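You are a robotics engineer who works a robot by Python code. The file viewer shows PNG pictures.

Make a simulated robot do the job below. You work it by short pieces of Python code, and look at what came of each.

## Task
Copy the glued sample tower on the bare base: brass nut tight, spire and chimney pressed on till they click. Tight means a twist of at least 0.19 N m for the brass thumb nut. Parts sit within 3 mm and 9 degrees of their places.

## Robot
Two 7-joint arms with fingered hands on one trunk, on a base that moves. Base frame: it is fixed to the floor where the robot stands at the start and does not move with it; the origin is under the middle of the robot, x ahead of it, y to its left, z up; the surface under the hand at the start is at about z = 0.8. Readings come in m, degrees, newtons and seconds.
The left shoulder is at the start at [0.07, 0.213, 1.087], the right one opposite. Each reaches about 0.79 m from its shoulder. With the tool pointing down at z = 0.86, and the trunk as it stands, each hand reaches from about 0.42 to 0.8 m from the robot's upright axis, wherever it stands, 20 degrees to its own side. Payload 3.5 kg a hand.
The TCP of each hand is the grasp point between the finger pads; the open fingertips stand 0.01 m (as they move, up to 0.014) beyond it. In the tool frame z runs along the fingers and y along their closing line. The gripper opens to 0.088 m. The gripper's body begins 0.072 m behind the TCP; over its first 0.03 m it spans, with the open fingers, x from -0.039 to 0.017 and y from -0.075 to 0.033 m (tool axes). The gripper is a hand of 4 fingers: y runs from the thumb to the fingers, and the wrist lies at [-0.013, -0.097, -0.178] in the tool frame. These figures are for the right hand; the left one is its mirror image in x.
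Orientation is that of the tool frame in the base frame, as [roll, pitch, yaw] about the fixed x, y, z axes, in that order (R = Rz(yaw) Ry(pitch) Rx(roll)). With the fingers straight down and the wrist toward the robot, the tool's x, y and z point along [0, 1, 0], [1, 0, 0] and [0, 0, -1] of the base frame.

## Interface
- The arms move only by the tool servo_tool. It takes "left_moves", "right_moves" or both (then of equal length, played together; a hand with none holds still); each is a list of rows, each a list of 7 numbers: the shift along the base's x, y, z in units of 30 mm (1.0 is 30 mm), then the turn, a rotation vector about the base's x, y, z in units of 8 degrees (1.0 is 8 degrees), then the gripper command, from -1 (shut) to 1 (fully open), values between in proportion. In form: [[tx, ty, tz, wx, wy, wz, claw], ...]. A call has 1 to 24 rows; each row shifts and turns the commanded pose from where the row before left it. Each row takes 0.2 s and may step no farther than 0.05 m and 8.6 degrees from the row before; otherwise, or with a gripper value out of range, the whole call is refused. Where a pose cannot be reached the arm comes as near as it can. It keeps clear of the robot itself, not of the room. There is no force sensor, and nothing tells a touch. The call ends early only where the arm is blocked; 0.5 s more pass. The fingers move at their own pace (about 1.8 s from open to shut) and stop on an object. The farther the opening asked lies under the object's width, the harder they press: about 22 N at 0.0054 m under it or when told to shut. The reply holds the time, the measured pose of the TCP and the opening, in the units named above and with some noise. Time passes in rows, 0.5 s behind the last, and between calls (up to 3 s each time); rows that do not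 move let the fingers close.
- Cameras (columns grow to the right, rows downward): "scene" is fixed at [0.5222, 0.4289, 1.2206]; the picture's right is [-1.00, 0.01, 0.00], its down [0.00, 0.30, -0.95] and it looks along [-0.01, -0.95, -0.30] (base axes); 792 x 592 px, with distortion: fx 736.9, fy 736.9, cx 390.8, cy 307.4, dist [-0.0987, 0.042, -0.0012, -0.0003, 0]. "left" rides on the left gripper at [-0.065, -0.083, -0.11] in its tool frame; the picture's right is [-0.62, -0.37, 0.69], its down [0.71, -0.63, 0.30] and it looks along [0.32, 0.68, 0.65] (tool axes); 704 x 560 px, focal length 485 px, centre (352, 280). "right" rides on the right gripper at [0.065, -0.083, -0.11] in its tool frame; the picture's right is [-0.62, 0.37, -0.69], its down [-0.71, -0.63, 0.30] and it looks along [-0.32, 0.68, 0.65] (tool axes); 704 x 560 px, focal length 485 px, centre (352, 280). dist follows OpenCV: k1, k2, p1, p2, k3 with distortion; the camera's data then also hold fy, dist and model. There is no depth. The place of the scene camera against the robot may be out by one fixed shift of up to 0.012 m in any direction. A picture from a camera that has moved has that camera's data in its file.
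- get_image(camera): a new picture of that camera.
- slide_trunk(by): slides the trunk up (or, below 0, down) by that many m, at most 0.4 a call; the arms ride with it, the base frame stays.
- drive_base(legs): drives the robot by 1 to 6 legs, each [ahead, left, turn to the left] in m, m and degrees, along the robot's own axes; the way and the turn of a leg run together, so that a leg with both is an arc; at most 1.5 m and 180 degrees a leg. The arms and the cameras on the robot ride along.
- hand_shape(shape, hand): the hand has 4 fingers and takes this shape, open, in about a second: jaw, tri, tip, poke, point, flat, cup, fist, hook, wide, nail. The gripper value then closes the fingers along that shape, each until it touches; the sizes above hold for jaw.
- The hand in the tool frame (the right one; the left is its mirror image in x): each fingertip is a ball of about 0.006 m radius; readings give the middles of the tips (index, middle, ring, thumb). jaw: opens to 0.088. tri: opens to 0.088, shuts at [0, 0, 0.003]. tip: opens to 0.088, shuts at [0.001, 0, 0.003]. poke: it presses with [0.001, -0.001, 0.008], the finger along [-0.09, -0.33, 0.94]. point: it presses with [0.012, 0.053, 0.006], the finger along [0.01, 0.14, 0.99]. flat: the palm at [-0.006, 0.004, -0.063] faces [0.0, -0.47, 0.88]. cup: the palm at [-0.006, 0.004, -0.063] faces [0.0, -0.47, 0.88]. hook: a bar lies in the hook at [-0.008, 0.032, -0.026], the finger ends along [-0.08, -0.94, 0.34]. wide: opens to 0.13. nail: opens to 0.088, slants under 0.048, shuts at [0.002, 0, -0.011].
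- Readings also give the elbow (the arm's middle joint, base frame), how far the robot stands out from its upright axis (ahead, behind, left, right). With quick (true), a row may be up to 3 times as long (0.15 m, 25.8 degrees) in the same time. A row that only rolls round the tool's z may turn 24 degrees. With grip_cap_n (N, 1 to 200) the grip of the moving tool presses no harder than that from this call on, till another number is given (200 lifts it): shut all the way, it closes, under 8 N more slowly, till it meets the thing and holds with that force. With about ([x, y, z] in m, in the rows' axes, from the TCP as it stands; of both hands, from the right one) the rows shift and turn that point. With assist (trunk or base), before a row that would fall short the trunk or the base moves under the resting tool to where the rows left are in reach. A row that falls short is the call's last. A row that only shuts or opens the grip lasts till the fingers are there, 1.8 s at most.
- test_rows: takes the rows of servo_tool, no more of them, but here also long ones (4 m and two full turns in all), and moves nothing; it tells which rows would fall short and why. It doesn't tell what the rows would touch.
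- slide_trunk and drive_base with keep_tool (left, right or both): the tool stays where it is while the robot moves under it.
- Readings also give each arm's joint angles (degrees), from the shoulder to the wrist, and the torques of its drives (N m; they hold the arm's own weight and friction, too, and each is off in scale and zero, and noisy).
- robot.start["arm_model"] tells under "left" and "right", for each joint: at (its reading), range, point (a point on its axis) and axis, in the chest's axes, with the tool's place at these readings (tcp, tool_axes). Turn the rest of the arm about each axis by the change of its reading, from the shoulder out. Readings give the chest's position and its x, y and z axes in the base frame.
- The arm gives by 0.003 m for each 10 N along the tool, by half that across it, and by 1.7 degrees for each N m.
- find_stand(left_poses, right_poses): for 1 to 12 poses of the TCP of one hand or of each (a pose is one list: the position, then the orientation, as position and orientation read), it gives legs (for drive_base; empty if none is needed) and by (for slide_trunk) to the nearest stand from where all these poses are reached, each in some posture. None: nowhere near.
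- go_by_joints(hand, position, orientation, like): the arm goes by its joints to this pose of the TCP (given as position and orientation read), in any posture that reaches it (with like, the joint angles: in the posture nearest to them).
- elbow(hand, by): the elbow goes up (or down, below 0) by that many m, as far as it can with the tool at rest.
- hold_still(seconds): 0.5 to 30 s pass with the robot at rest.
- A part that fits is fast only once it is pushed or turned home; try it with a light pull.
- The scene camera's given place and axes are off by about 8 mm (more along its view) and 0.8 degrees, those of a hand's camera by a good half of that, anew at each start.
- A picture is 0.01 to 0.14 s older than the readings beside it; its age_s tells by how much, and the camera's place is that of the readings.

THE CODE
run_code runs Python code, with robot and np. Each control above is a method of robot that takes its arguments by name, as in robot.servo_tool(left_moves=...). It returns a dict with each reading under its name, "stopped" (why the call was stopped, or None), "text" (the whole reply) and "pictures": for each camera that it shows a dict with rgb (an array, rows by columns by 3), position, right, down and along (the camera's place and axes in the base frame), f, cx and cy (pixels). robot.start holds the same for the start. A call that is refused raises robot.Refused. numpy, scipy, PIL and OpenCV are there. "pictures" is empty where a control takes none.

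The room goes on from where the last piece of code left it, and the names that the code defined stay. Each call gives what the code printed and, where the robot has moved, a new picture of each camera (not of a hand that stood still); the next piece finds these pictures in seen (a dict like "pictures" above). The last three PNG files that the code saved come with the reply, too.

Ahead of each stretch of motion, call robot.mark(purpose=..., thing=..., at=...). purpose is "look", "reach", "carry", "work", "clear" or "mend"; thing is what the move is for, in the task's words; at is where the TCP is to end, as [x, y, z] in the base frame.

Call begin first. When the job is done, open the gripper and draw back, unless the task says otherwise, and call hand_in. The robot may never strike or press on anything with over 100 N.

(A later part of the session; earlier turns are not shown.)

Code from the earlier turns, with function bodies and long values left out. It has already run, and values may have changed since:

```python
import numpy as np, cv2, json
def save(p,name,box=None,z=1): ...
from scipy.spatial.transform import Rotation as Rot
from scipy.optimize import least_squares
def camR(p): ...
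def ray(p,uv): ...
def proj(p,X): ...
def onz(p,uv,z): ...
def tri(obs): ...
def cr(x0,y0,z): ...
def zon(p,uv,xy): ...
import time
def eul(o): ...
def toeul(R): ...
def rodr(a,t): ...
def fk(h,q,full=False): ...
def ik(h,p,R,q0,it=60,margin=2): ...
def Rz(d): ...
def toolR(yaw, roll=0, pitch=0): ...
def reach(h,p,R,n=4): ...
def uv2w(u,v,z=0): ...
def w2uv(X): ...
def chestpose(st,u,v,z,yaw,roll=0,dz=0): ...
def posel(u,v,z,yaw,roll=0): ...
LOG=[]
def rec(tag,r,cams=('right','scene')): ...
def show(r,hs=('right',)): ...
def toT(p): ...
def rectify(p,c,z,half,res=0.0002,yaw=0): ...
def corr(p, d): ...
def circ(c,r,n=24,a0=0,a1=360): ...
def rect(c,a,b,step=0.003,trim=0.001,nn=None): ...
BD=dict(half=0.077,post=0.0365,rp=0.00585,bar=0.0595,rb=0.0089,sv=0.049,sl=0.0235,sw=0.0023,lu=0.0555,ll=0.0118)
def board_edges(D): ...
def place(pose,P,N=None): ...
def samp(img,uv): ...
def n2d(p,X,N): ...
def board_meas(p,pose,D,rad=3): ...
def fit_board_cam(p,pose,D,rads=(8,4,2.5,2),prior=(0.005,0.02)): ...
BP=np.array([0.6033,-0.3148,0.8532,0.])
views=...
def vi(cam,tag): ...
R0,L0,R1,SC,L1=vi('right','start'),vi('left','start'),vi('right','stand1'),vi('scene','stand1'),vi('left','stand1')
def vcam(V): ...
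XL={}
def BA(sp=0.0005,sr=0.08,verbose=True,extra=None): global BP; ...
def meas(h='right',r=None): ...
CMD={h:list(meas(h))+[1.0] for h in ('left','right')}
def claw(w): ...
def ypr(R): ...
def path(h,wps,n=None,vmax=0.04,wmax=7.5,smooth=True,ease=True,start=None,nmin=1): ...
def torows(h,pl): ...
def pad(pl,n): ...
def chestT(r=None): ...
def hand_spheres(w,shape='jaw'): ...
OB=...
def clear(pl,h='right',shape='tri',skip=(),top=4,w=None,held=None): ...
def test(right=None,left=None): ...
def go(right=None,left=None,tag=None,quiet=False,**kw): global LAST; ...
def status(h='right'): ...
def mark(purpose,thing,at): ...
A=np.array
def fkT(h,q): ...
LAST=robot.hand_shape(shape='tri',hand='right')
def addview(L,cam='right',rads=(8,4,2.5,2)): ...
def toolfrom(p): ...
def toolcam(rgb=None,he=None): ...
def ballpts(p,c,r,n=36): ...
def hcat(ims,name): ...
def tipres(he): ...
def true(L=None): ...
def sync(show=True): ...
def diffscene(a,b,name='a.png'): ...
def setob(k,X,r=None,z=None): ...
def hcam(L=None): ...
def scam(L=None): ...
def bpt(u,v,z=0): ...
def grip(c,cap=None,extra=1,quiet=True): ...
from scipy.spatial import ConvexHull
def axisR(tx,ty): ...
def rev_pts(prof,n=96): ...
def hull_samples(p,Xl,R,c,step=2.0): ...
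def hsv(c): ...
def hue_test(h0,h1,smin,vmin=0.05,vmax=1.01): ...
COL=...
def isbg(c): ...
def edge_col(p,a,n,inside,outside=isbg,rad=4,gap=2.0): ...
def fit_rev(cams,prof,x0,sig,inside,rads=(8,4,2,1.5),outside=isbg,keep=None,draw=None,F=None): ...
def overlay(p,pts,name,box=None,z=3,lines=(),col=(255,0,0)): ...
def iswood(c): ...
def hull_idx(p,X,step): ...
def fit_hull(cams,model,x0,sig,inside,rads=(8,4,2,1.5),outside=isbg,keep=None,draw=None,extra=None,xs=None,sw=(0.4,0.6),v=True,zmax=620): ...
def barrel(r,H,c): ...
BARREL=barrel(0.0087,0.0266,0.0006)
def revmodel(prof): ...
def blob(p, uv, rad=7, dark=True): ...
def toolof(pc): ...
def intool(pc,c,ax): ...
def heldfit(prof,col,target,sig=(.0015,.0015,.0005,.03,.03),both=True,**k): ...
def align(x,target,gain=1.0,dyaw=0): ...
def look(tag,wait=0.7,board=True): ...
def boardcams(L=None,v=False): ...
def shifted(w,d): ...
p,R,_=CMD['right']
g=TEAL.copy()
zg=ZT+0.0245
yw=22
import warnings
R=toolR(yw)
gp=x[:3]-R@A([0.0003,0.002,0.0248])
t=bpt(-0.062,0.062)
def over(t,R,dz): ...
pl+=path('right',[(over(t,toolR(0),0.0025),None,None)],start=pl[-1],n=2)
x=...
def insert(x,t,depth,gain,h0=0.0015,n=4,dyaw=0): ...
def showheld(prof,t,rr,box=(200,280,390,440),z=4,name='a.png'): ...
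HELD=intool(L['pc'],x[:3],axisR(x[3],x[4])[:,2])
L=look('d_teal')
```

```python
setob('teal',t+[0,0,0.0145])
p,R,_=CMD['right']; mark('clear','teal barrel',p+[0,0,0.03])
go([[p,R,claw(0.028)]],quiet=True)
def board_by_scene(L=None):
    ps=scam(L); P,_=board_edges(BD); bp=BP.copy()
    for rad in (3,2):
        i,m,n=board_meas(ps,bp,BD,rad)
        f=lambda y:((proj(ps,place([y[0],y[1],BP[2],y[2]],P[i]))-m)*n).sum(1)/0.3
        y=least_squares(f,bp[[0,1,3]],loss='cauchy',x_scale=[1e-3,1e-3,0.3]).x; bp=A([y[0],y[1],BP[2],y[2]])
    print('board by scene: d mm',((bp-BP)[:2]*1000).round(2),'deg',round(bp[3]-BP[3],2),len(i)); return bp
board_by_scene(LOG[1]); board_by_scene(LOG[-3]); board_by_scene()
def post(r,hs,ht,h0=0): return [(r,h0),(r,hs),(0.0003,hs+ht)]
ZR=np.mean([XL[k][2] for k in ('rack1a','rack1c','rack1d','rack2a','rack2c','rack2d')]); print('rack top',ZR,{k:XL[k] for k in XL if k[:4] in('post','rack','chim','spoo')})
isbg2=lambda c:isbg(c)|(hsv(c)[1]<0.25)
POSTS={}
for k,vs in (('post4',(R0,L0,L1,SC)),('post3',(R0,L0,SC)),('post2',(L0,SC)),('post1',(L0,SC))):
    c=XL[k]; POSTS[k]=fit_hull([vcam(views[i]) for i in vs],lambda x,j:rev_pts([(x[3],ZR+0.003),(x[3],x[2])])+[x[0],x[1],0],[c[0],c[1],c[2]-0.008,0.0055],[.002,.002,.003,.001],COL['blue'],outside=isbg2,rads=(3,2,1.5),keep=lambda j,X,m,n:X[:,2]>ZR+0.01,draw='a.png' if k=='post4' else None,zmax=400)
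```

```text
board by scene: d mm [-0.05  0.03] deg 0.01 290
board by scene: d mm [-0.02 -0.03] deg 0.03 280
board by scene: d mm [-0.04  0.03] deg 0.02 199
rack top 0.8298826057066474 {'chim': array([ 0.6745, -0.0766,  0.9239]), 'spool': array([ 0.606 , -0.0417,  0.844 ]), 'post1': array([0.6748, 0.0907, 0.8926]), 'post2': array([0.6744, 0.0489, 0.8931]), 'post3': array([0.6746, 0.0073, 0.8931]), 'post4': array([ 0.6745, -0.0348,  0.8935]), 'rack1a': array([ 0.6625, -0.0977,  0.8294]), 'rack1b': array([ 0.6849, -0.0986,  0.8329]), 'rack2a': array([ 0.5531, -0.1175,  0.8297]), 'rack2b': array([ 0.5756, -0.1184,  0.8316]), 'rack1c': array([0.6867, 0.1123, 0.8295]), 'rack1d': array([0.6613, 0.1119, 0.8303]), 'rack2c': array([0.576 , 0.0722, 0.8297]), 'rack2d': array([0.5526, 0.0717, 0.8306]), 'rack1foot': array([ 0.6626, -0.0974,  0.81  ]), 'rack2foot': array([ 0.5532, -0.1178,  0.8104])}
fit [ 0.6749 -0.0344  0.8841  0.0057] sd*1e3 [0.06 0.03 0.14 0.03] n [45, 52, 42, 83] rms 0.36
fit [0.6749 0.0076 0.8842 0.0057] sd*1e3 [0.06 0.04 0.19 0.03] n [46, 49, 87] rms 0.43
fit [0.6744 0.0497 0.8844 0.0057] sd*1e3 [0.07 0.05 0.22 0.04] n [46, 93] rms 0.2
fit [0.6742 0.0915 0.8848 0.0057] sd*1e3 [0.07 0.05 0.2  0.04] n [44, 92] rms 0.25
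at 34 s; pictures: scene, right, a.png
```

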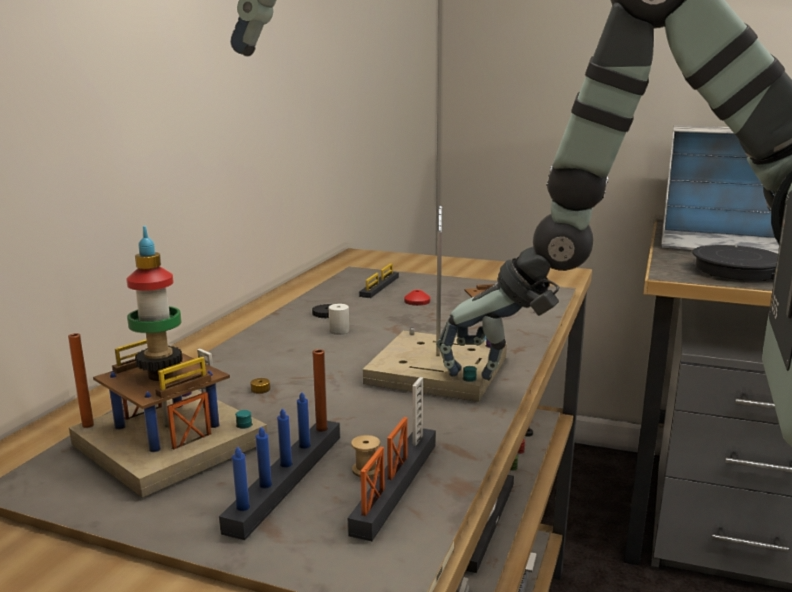

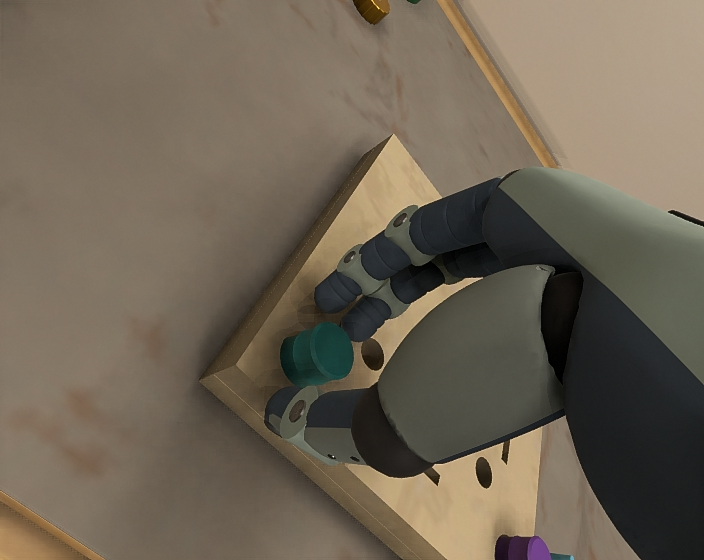

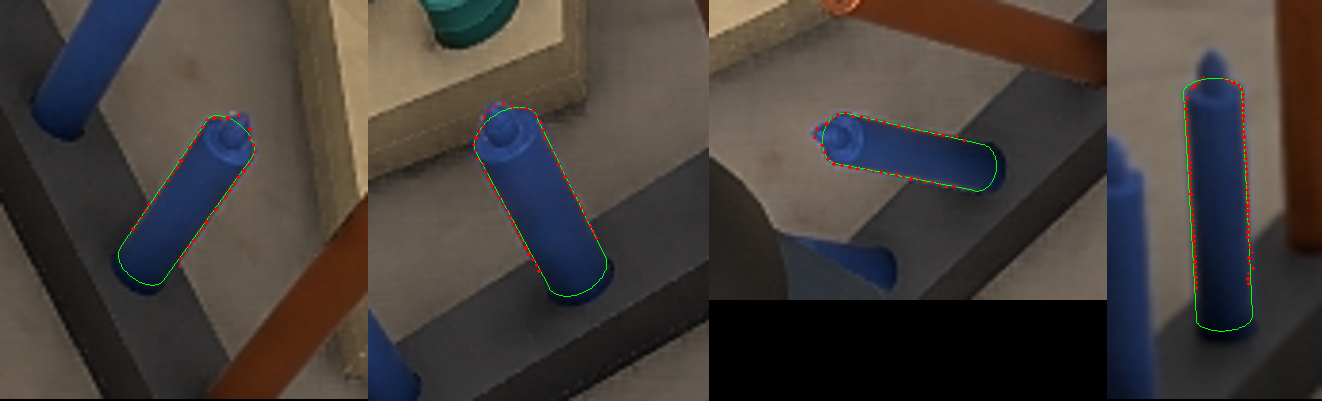

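```python
for k in POSTS: setob(k,[POSTS[k][0],POSTS[k][1],0.8935],r=0.0057)
setob('chim',XL['chim']); setob('spool',XL['spool'])
g=POSTS['post1']; ZG=0.880
mark('reach','blue post',[g[0],g[1],ZG])
p,R,_=CMD['right']
pl=path('right',[(p+[0,0,0.05],toolR(0),None),(A([0.565,-0.17,0.965]),toolR(15),None),(A([0.62,0.0,0.965]),toolR(35),None),(A([g[0],g[1],0.95]),toolR(45),claw(0.03)),(A([g[0],g[1],0.908]),toolR(45),None)])
clear(pl,skip=['teal']); test(pl+[[A([g[0],g[1],ZG]),toolR(45),0]])
```

```text
n 14 ik 0.1 q [120. -21.  37.  60.  13. -22. -25.] clear mm: [('floor', 9, 1, 28), ('post1', 12, 14, 28), ('post2', 21, 14, 28), ('rod', 42, 1, 20)]
every row is in reach
right fingertips at the last pose, as now bent (base frame): [[0.679, -0.142, 0.878], [0.685, -0.155, 0.878], [0.667, -0.178, 0.929], [0.645, -0.165, 0.878]]
at 34 s; pictures: scene
```

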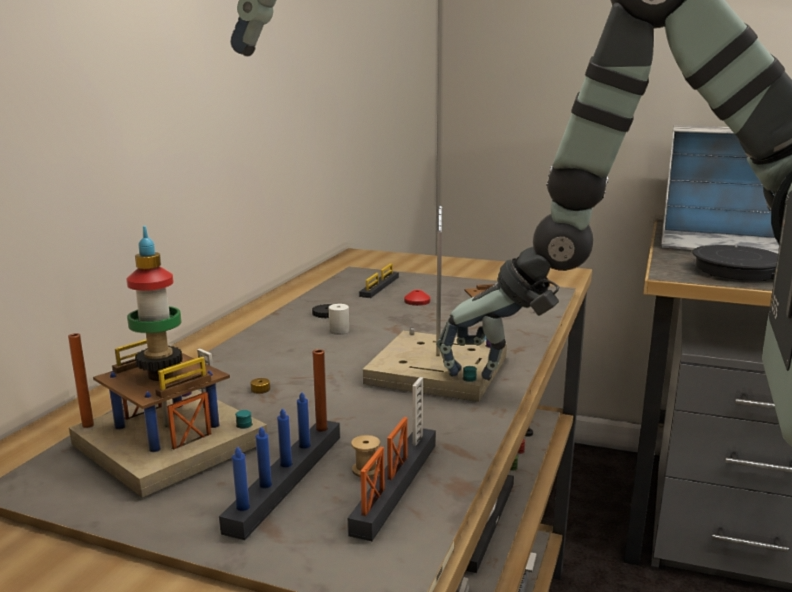

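```python
go(pl[:6],quiet=True); Lm=rec('way1',LAST,('right',)); save(Lm['p']['right'],'b.png',(100,0,560,330),3)
go(pl[6:]); L=look('a_post1',board=False)
def postmodel(h0,r=0.0056,hs=0.0):
    Xl=rev_pts([(r,h0),(r,hs)]); return lambda x,j:Xl@axisR(x[3],x[4]).T+x[:3]   # x[:3] = shoulder centre
x=fit_hull([L['pc']],postmodel(-0.05),[g[0],g[1],0.884,0,0],[.002,.002,.0007,.02,.02],COL['blue'],outside=isbg2,keep=lambda j,X,m,n:X[:,2]>ZR+0.012,draw='a.png')
```

```text
t37.9 right at [0.677  0.0923 0.9099] ypr [45.3  0.  -0.5] err mm [2.8 0.8 1.9] deg [ 0.35 -0.35  0.3 ] w 0.0291 
  q [119.8, -20.0, 39.2, 59.9, 15.6, -21.7, -27.7] tq [14.65, 5.0, 2.43, -4.76, -0.38, 0.34, 0.05] elb [ 0.416 -0.175  1.2  ] chest [ 0.1023 -0.0777  1.0865]
[a_post1] pose [0.6753 0.0909 0.9084] [45.22  0.05 -0.4 ] nb 0 | est-cmd mm [ 1.11 -0.63  0.42] deg [ 0.32 -0.25  0.22] | rep-est [0. 0. 0.] w 0.0291
fit [ 0.6772  0.0916  0.8835 -0.0354 -0.    ] sd*1e3 [ 0.44  0.08  0.5  17.11  3.31] n [69] rms 0.76
at 38 s; pictures: scene, right, b.png, a.png
```

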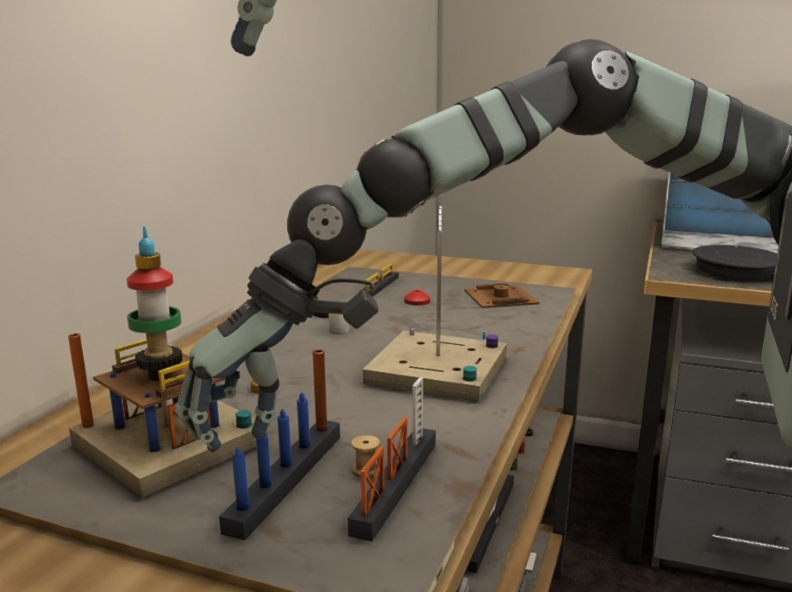

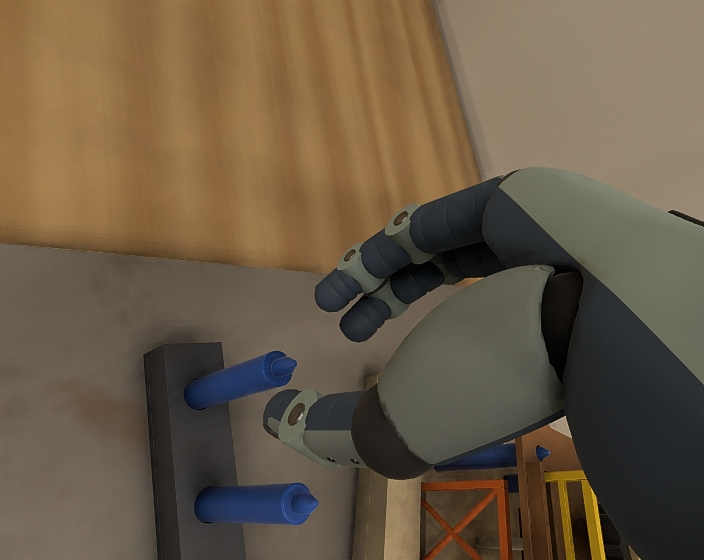

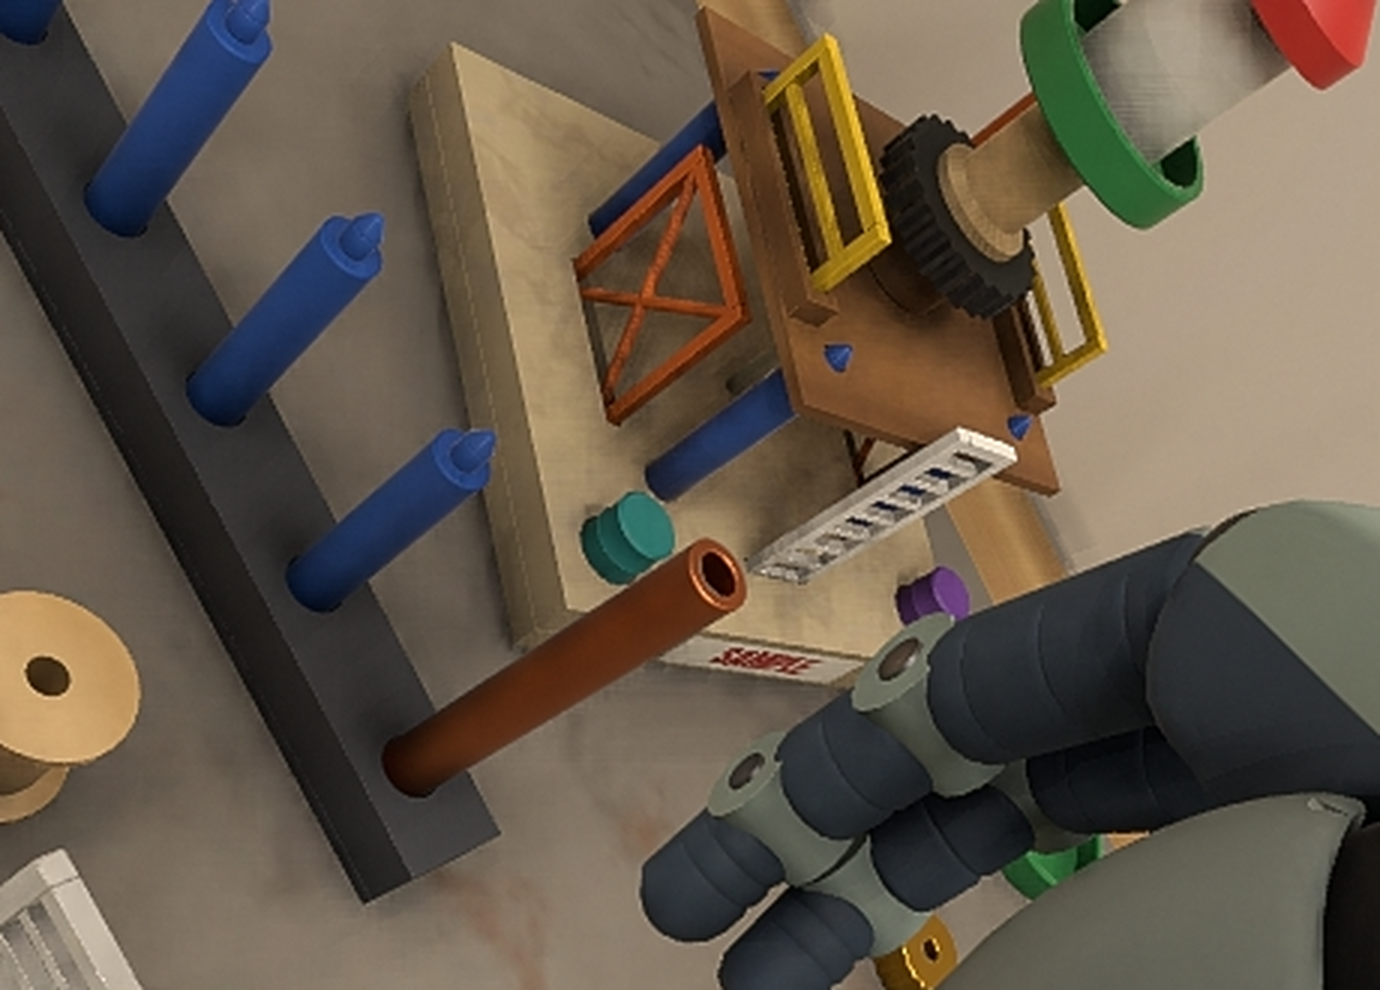

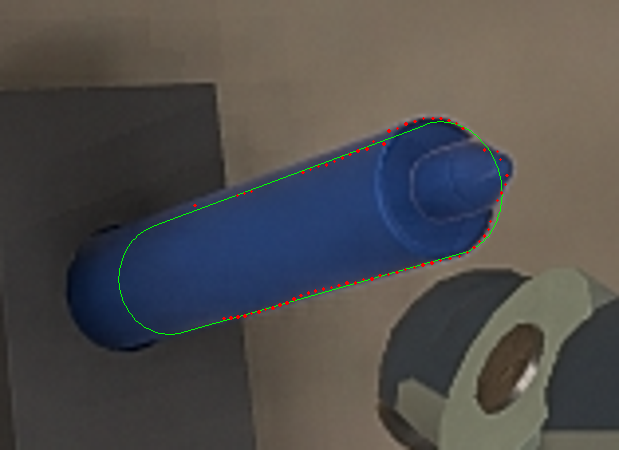

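```python
def inpoly(hl,pts,margin=0):
    a=hl; d=np.roll(hl,-1,0)-hl; d/=np.maximum(np.linalg.norm(d,axis=1),1e-9)[:,None]; n=np.stack([d[:,1],-d[:,0]],1)
    return (((pts[:,None]-a[None])*n[None]).sum(2)).max(1)<margin
def hull2d(p,X): uv=proj(p,X); return uv[ConvexHull(uv).vertices]
def fit_multi(cams,bodies,pose,x0,sig,inside,rads=(8,4,2,1.5),outside=isbg,keep=None,draw=None,sw=(0.4,0.6),v=True,zmax=620,extra=None,gap=2.0,occl=None):
    """bodies(x)-> list of local convex point sets (or a fixed list); pose(x)->(R,c)"""
    x0=np.array(x0,float); x=x0.copy(); sig=np.array(sig,float); bf=bodies if callable(bodies) else (lambda x:bodies)
    def W(x): R,c=pose(x); return np.vstack(bf(x))@R.T+c
    off=np.r_[0,np.cumsum([len(b) for b in bf(x)])]
    for rad in rads:
        M=[]; X=W(x); Xl=np.vstack(bf(x))
        for j,p in enumerate(cams):
            sc_=p.get('dist') is not None; hs=[hull2d(p,X[a:b]) for a,b in zip(off[:-1],off[1:])]; I0=[];I1=[];Fr=[];Nn=[]
            for k,(a,b) in enumerate(zip(off[:-1],off[1:])):
                i0,i1,f,n=hull_idx(p,X[a:b],1.0 if sc_ else 2.0); uv=proj(p,X[a+i0]*(1-f)+X[a+i1]*f); ok=np.ones(len(uv),bool)
                for k2,h in enumerate(hs):
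                    if k2!=k: ok&=~inpoly(h,uv+n*1.5,0.5)
                I0.append(a+i0[ok]);I1.append(a+i1[ok]);Fr.append(f[ok]);Nn.append(n[ok])
            i0,i1,f,n=np.concatenate(I0),np.concatenate(I1),np.vstack(Fr),np.vstack(Nn); Xs=X[i0]*(1-f)+X[i1]*f
            ok,m=edge_col(p,proj(p,Xs),n,inside,outside,min(rad,2.5) if sc_ else rad,gap=min(gap,1.5) if sc_ else gap)
            if keep: ok&=keep(j,Xs,Xl[i0]*(1-f)+Xl[i1]*f,m,n)
            M.append((p,i0[ok],i1[ok],f[ok],m[ok],n[ok],sw[1] if sc_ else sw[0]))
        def F(y):
            X=W(y); return np.concatenate([((proj(p,X[i0]*(1-f)+X[i1]*f)-m)*n).sum(1)/s for p,i0,i1,f,m,n,s in M])
        def G(y):
            e=F(y); c=max(1.5,rad); e=np.sign(e)*c*np.sqrt(np.log1p((e/c)**2))
            return np.concatenate([e,(y-x0)/sig]+([extra(y)] if extra else []))
        res=least_squares(G,x,x_scale=np.minimum(sig,0.02)); x=res.x
    sd=np.sqrt(np.diag(np.linalg.pinv(res.jac.T@res.jac))); e=F(x)
    if v: print('fit',x.round(4),'sd*1e3',(sd*1000).round(2),'n',[len(m[1]) for m in M],'rms',round(float(np.median(abs(e))*1.48*0.4),2))
    if draw:
        ims=[]; X=W(x)
        for p,i0,i1,f,m,n,s in M:
            hs=[hull2d(p,X[a:b]) for a,b in zip(off[:-1],off[1:])]; hl=np.vstack(hs); mg=14 if p.get('dist') is not None else 30
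            box=np.r_[hl.min(0)-mg,hl.max(0)+mg]; z=min(10,zmax/max(box[2]-box[0],box[3]-box[1]))
            ims.append(overlay(p,m,None,box,z,lines=[np.vstack([h,h[:1]]) for h in hs]))
        hcat(ims,draw)
    return x
pose5=lambda x:(axisR(x[3],x[4]),x[:3])
isblue=lambda c:(c[...,2]-c[...,0]>0.45*c[...,2])&(c[...,2]>25)
iswarm=lambda c:(c[...,0]-c[...,2]>0.08*c[...,0])&isbg(c)
def postb(r=0.0056,Ln=0.07,rt=0.0027,h1=0.004,h2=0.0095): return [rev_pts([(r,-Ln),(r,0)],64),rev_pts([(rt,0),(rt,h1),(0.0007,h2)],32)]
x=fit_multi([L['pc']],lambda x:postb(x[5],0.05,x[6],x[7],x[8]),pose5,[g[0]+0.002,g[1],0.884,0,0,0.0056,0.0027,0.004,0.0095],[.002,.002,.0005,.005,.005,.0005,.0005,.002,.002],isblue,outside=iswarm,gap=3,keep=lambda j,X,Xl,m,n:X[:,2]>ZR+0.012,draw='a.png')
```

```text
fit [0.676  0.0916 0.884  0.0003 0.0002 0.0059 0.0028 0.0052 0.0092] sd*1e3 [0.38 0.07 0.49 4.87 1.67 0.03 0.19 0.43 0.18] n [84] rms 0.15
at 38 s; pictures: a.png
```

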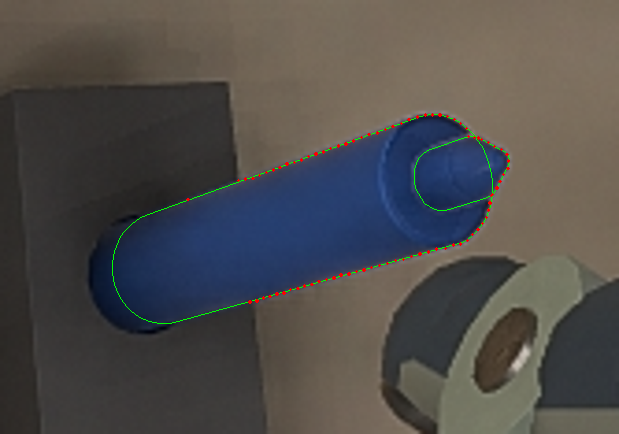

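```python
PR=0.0058
def postb(r=PR,Ln=0.07,rt=0.0028,h1=0.005,h2=0.0092,ch=0): return [rev_pts(([(r-ch,-Ln),(r,-Ln+ch)] if ch else [(r,-Ln)])+[(r,0)],64),rev_pts([(rt,0),(rt,h1),(0.0007,h2)],32)]
R=toolR(45); gp=x[:3]-R@A([0.0,0.0025,0.004])
pl=path('right',[(gp,R,claw(0.022))],n=3)+[[gp,R,-1]]*2
go(pl,quiet=True,grip_cap_n=7); print(LAST['right_fingertips']); L=look('c_post1',board=False)
x2=fit_multi([L['pc'],scam()],postb(Ln=0.05),pose5,np.r_[x[:3],0,0],[.002,.002,.0005,.03,.03],isblue,outside=iswarm,gap=3,keep=lambda j,X,Xl,m,n:X[:,2]>ZR+0.012,draw='a.png'); print(intool(L['pc'],x2[:3],axisR(*x2[3:5])[:,2]))
```

```text
[[0.0076, 0.0083, 0.0036], [-0.0076, 0.0068, 0.0038], [-0.0215, -0.0065, -0.0521], [-0.0001, -0.0093, 0.0021]]
[c_post1] pose [0.6748 0.0911 0.8865] [45.2  -0.24  0.27] nb 0 | est-cmd mm [ 0.61  1.3  -1.53] deg [-0.37  0.02  0.2 ] | rep-est [0. 0. 0.] w 0.004
fit [0.6747 0.093  0.8856 0.028  0.0184] sd*1e3 [0.17 0.06 0.18 6.84 2.47] n [48, 58] rms 0.2
(array([0.0014, 0.0013, 0.0009]), array([-0.0112,  0.0279, -0.9995]))
at 41 s; pictures: scene, right, a.png
```

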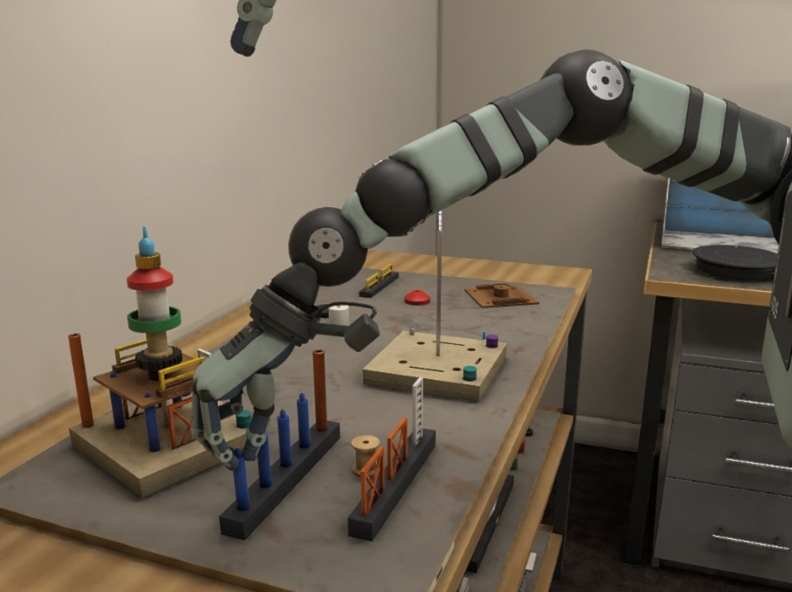

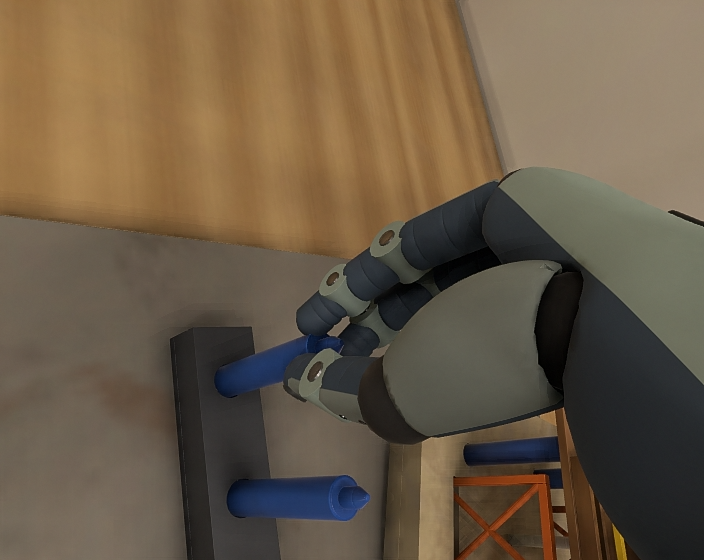

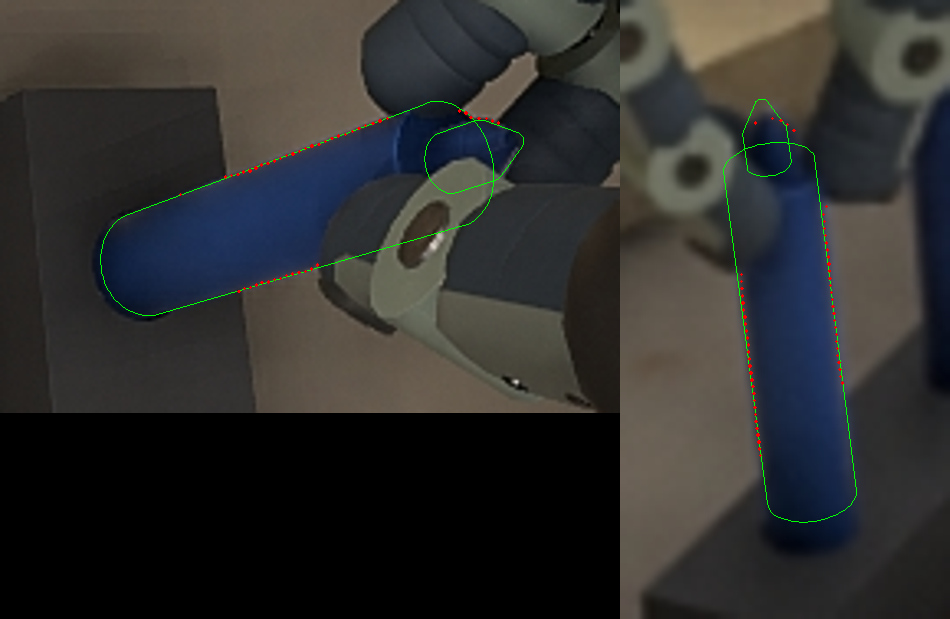

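```python
p,R,_=CMD['right']; gp=A([p[0]-0.0003,p[1]-0.0005,p[2]-0.008]); R=toolR(45)
mark('mend','blue post',gp)
go([[p,R,claw(0.02)]],quiet=True)
go([[gp,R,claw(0.02)],[gp,R,-1],[gp,R,-1]],quiet=True,grip_cap_n=7); print(LAST['right_fingertips']); L=look('c_post1b',board=False)
x2=fit_multi([L['pc'],scam()],postb(Ln=0.05),pose5,np.r_[x[:3],0,0],[.002,.002,.0005,.03,.03],isblue,outside=iswarm,gap=3,keep=lambda j,X,Xl,m,n:X[:,2]>ZR+0.012,draw='a.png'); print(intool(L['pc'],x2[:3],axisR(*x2[3:5])[:,2]))
```

```text
[[0.0078, 0.0069, 0.0028], [-0.008, 0.009, 0.0029], [-0.0212, -0.0052, -0.0511], [0.0002, -0.0082, 0.0021]]
[c_post1b] pose [0.6713 0.0898 0.8782] [44.68  0.3   0.11] nb 0 | est-cmd mm [-3.24 -0.81 -0.28] deg [ 0.13  0.29 -0.32] | rep-est [0. 0. 0.] w 0.0048
fit [ 0.6744  0.0909  0.8848  0.0151 -0.0155] sd*1e3 [0.15 0.06 0.22 5.69 2.25] n [32, 55] rms 0.17
(array([-0.0013,  0.003 , -0.0066]), array([-0.0164, -0.0021, -0.9999]))
at 43 s; pictures: scene, right, a.png
```

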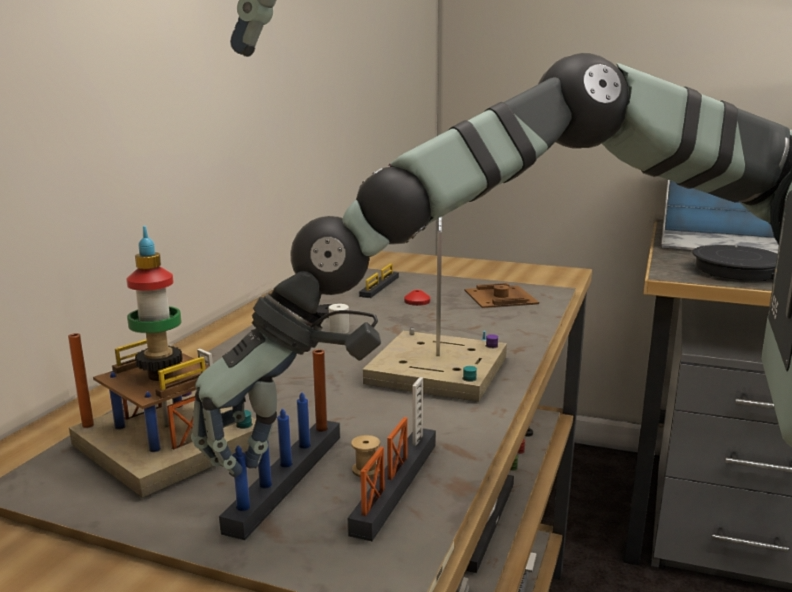

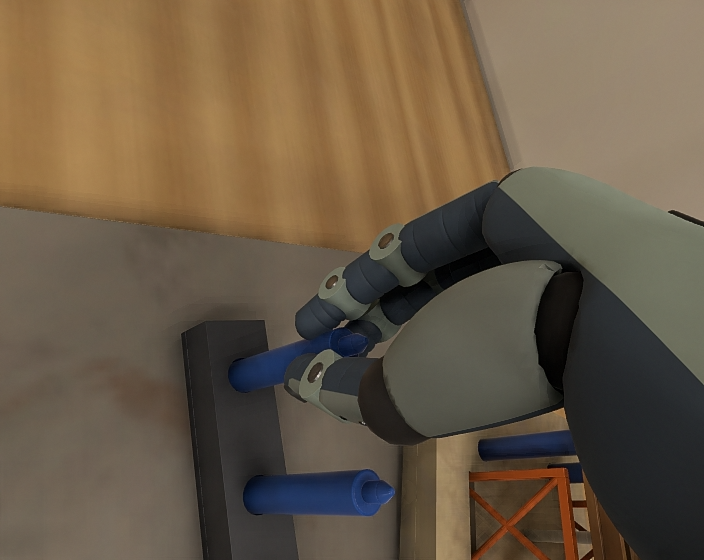

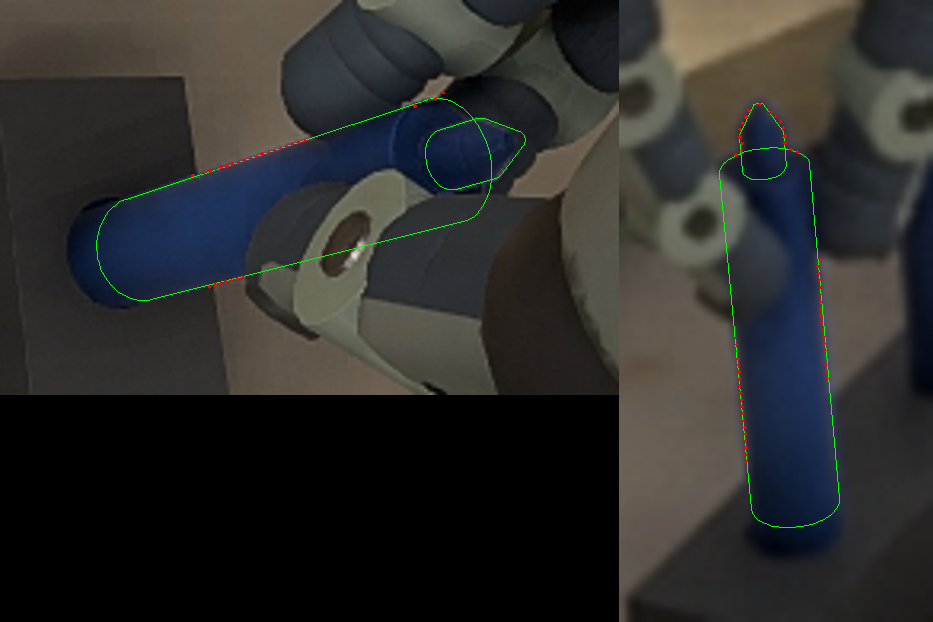

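```python
HELD=intool(L['pc'],x2[:3],axisR(*x2[3:5])[:,2])
t=bpt(0.038,-0.038); R=toolR(45); p,_,_=CMD['right']
OB.pop('post1')
mark('carry','blue post',[t[0],t[1],0.885])
held=A([[0,0.002,z,0.006] for z in (0.02,0.04,0.062)])
pl=path('right',[(p+[0,0,0.026],None,None)],n=3,ease=False)
hv=A([t[0],t[1],0.909])-R@(HELD[0]*[1,1,0])
pl+=path('right',[(p+[0,0,0.12],R,None),(A([0.60,-0.02,1.01]),None,None),(A([0.53,-0.22,0.99]),None,None),(A([0.535,-0.36,0.96]),None,None),(A([0.60,-0.40,0.945]),None,None),(hv+[0,0,0.028],None,None)],start=pl[-1],vmax=0.045)
pl+=path('right',[(hv,None,None)],start=pl[-1],n=2)
clear(pl,w=0.01,held=held,top=6); test(pl)
```

```text
n 23 ik 0.2 q [137.  45.  20.  93.  13. -28. -77.] clear mm: [('floor', 4, 1, 59), ('post2', 20, 1, 27), ('rod', 23, 20, 38), ('pin', 30, 23, 59), ('lad', 30, 11, 59), ('purple', 38, 18, 59)]
every row is in reach
right fingertips at the last pose, as now bent (base frame): [[0.483, -0.562, 0.909], [0.492, -0.576, 0.909], [0.483, -0.594, 0.963], [0.473, -0.576, 0.91]]
at 43 s; pictures: scene
```

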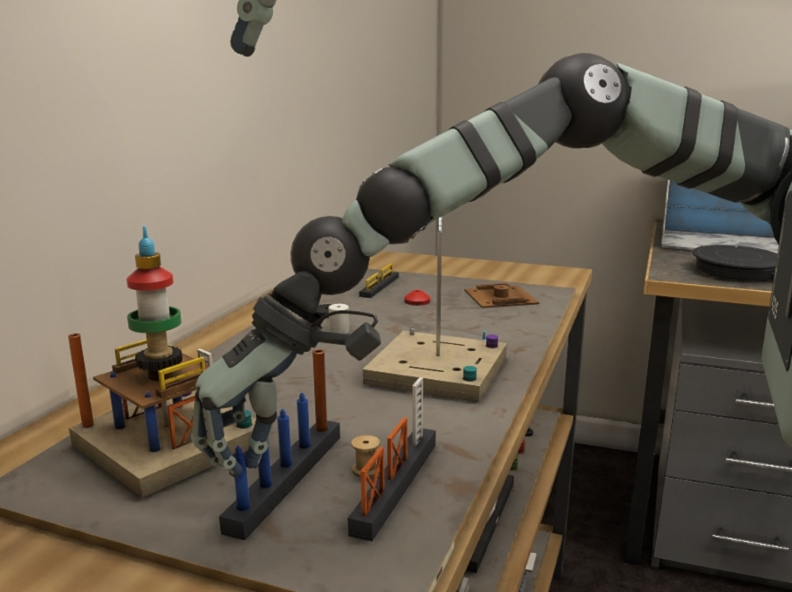

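```python
def look(tag,wait=0.7,board=True):
    time.sleep(wait); L=rec(tag,LAST); p=hcam(L); n=0
    if board:
        try: d,n,e=fit_board_cam(p,BP,BD,(7,3,2),prior=(0.0015,0.003))
        except Exception as ex: n=0
    rep=toolof(p); pc,Rc,_=CMD['right']
    if n>=50: L['pc']=corr(p,d); est=toolof(L['pc'])
    else:
        e=pc+0.4*(rep[0]-pc); q=dict(p); q['position']=p['position']+e-rep[0]; L['pc']=q; est=toolof(q)
    L['nb']=n; L['cmd']=(pc.copy(),Rc.copy())
    print(f'[{tag}] pose',est[0],ypr(est[1]),'nb',n,'| est-cmd mm',((est[0]-pc)*1000).round(2),'deg',np.degrees(Rot.from_matrix(est[1]@Rc.T).as_rotvec()).round(2),'| rep-est',((rep[0]-est[0])*1000).round(2),'w',LAST['right_grip_width'])
    CMD['right'][0]=est[0]
    if n>=50: CMD['right'][1]=est[1]
    return L
pl=path('right',[(p+[0,0,0.026],None,None)],n=3,ease=False)
pl+=path('right',[(p+[0,0,0.12],R,None),(A([0.60,-0.02,1.01]),None,None),(A([0.525,-0.22,0.99]),None,None),(A([0.525,-0.37,0.96]),None,None),(A([0.605,-0.413,0.945]),None,None),(hv+[0,-0.012,0.028],None,None)],start=pl[-1],vmax=0.046)
pl+=path('right',[(hv+[0,0,0.012],None,None),(hv,None,None)],start=pl[-1],n=3)
clear(pl,w=0.01,held=held,top=3)
go(pl,quiet=True); L=look('h_post1')
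pc=L['pc']; tp,tR=toolof(pc); c=tp+tR@HELD[0]; a=tR@HELD[1]
x=fit_multi([pc,scam()],lambda x:postb(Ln=x[5],ch=x[6]),pose5,np.r_[c,a[:2],0.07,0.001],[.002,.002,.0007,.03,.03,.004,.001],isblue,outside=iswarm,gap=3,rads=(12,8,4,2,1.5),draw='a.png'); print(intool(pc,x[:3],axisR(*x[3:5])[:,2]))
```

```text
n 24 ik 0.1 q [134.  49.  28.  93.  21. -27. -81.] clear mm: [('floor', 4, 1, 59), ('post2', 20, 1, 27), ('lad', 29, 11, 59)]
[h_post1] pose [ 0.6518 -0.3642  0.9105] [45.12  0.02 -0.29] nb 135 | est-cmd mm [ 1.53 -2.16  1.52] deg [ 0.22 -0.19  0.12] | rep-est [ 0.87  1.25 -0.15] w 0.0041
fit [ 0.6561 -0.3628  0.9173  0.0019 -0.0117  0.0699  0.001 ] sd*1e3 [ 0.45  0.12  0.38 10.44 11.39  4.    1.  ] n [13, 42] rms 0.14
(array([-0.0021,  0.0041, -0.0068]), array([-0.0093, -0.002 , -1.    ]))
at 49 s; pictures: scene, right, a.png
```

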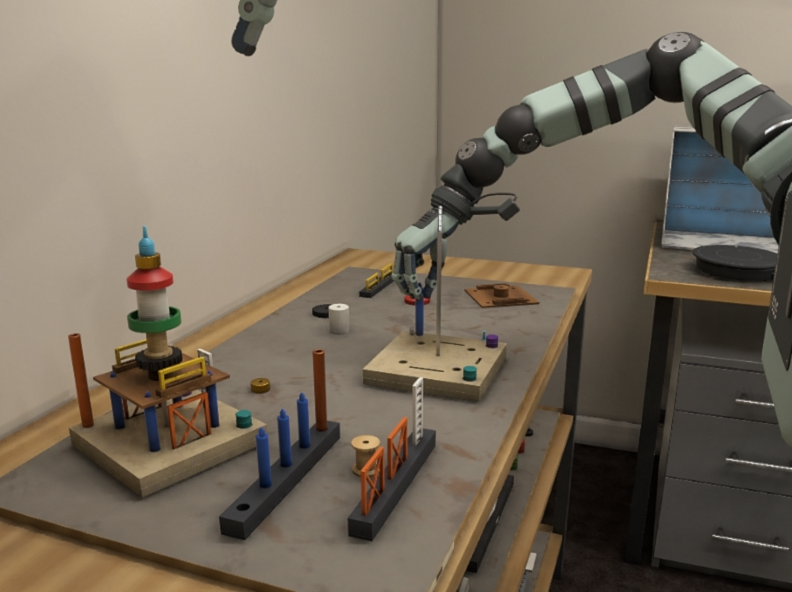

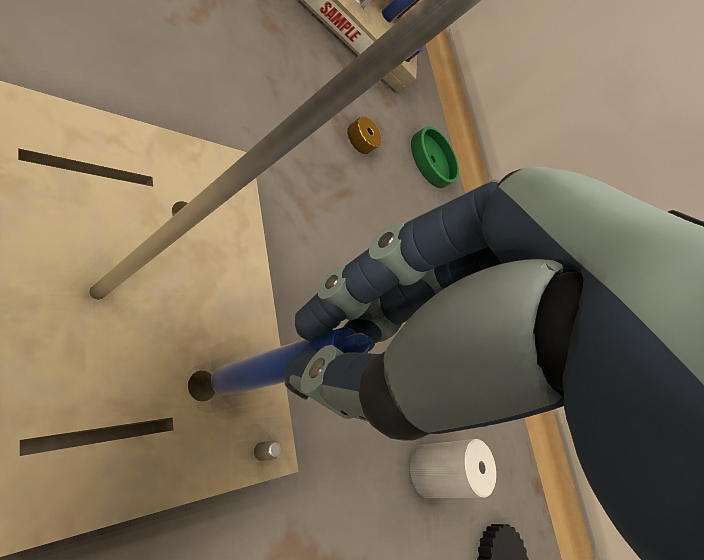

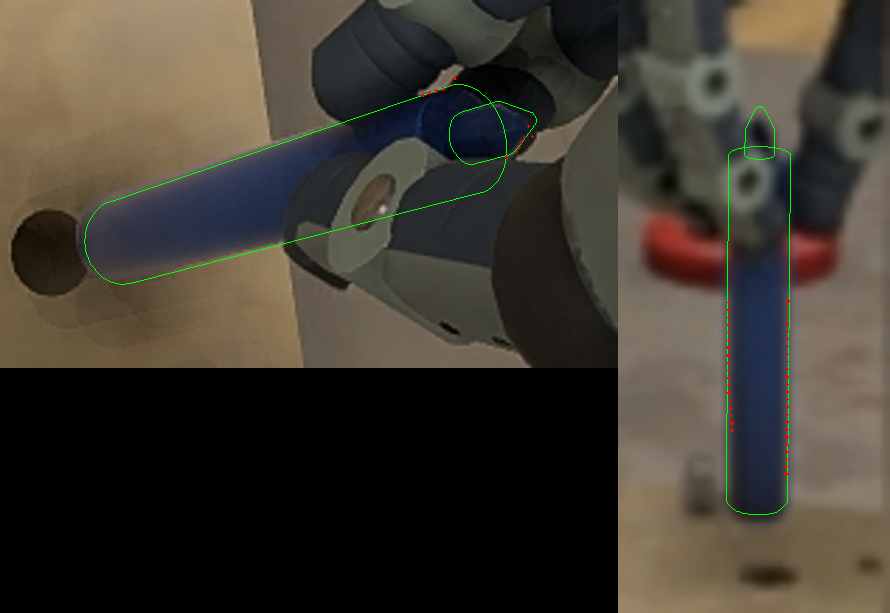

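```python
br=lambda c:c[...,2]/np.maximum(c[...,0],1)
postin=lambda c:br(c)>0.86
postout=lambda c:(br(c)<0.80)&(c[...,0]>30)&(c[...,0]>c[...,1])
x=fit_multi([pc,scam()],lambda x:postb(Ln=x[5],ch=x[6],r=x[7]),pose5,np.r_[c,a[:2],0.072,0.001,PR],[.002,.002,.0007,.03,.03,.004,.001,.0002],postin,outside=postout,gap=3,rads=(8,4,2,1.5),draw='a.png',zmax=800); print(intool(pc,x[:3],axisR(*x[3:5])[:,2]))
save(pc,'b.png',(175,340,300,420),10)
```

```text
fit [ 0.6564 -0.3628  0.9189  0.0157 -0.017   0.0729  0.0009  0.0056] sd*1e3 [0.29 0.08 0.28 5.84 1.58 0.6  0.65 0.02] n [121, 58] rms 0.38
(array([-0.0023,  0.0043, -0.0084]), array([-0.0227,  0.0041, -0.9997]))
at 49 s; pictures: a.png, b.png
```

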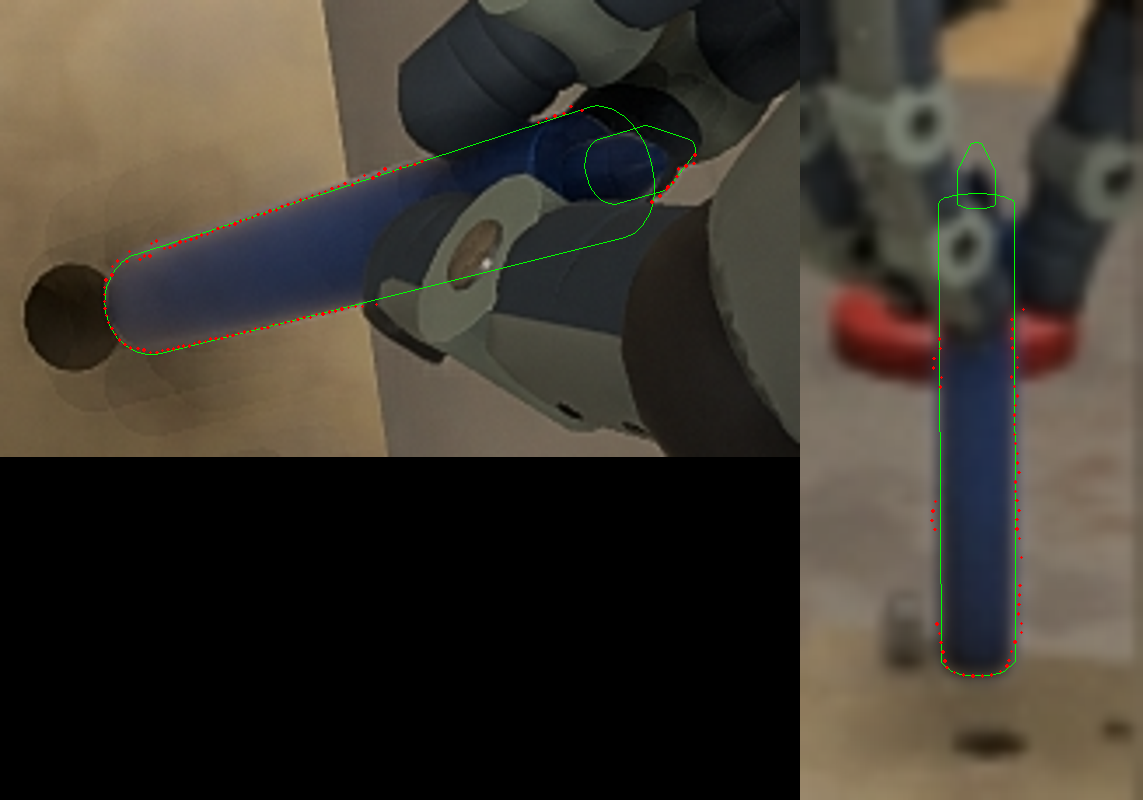

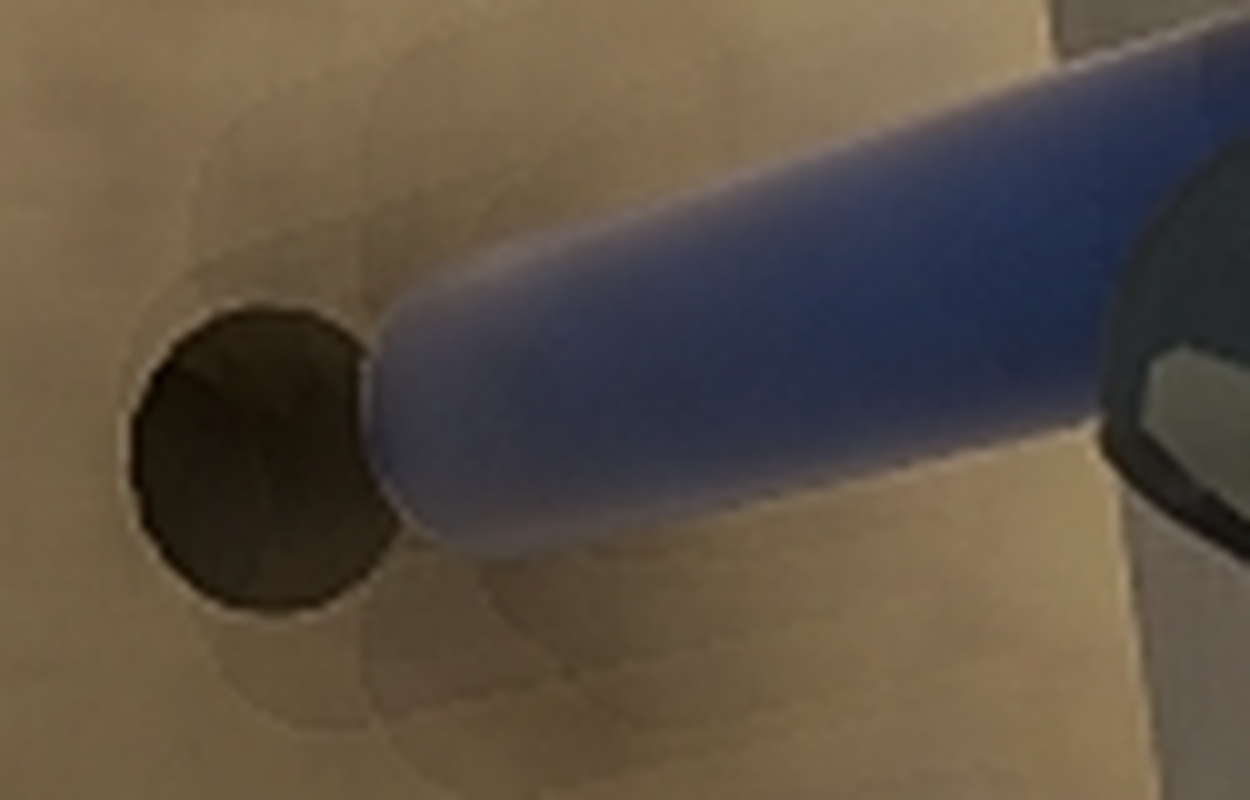

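```python
_edge_col=edge_col
def edge_col(p,a,n,inside,outside=isbg,rad=4,gap=2.0):
    k=1 if p.get('dist') is not None else 0
    if isinstance(inside,tuple): inside=inside[k]
    if isinstance(outside,tuple): outside=outside[k]
    return _edge_col(p,a,n,inside,outside,rad,gap)
PIN=(postin,lambda c:br(c)>1.0); POUT=(postout,lambda c:(br(c)<1.0)&(c[...,0]>45)&(c[...,0]<1.6*c[...,1]))
PL=0.072
def postfoot(r=0.0057,ch=0.0008,H=0.06): return [rev_pts([(r-ch,0),(r,ch),(r,H)],64)]
def fitpost(t,top=None,sz=0.0015,draw='a.png',zvis=None):
    L=LOG[-1]; pc=L['pc']; tp,tR=toolof(pc); c=tp+tR@HELD[0]; a=tR@HELD[1]
    def keep(j,X,Xl,m,n):
        k=Xl[:,2]<(0.047 if j==0 else 0.05)
        if zvis is not None: k&=X[:,2]>zvis
        return k
    ex=lambda y:(y[:2]+y[3:5]*0.062-(c+a*0.062)[:2])/0.0012
    x=fit_multi([pc,scam()],postfoot(),pose5,np.r_[c,a[:2]],[.003,.003,sz,.04,.04],PIN,outside=POUT,gap=3,rads=(8,4,2,1.5),keep=keep,extra=ex,draw=draw,zmax=600)
    h=intool(pc,x[:3],axisR(*x[3:5])[:,2]); print('foot-target mm',((x[:3]-t)*1000).round(2),'tilt',np.degrees(x[3:5]).round(2),'in tool',h,'at grip',(h[0]+h[1]*0.062).round(4)); return x,h
a=axisR(*x[3:5])[:,2]; HELD=intool(pc,x[:3]-0.0729*a,a)
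x,HELD=fitpost(t)
```

```text
fit [ 0.6555 -0.3614  0.8458  0.0147 -0.0227] sd*1e3 [0.16 0.05 0.25 6.36 1.82] n [98, 73] rms 0.25
foot-target mm [ 2.22 -0.59 12.21] tilt [ 0.84 -1.3 ] in tool (array([-0.0007,  0.0042,  0.0647]), array([-0.0261, -0.0007, -0.9997])) at grip [-0.0023  0.0042  0.0027]
at 49 s; pictures: a.png
```

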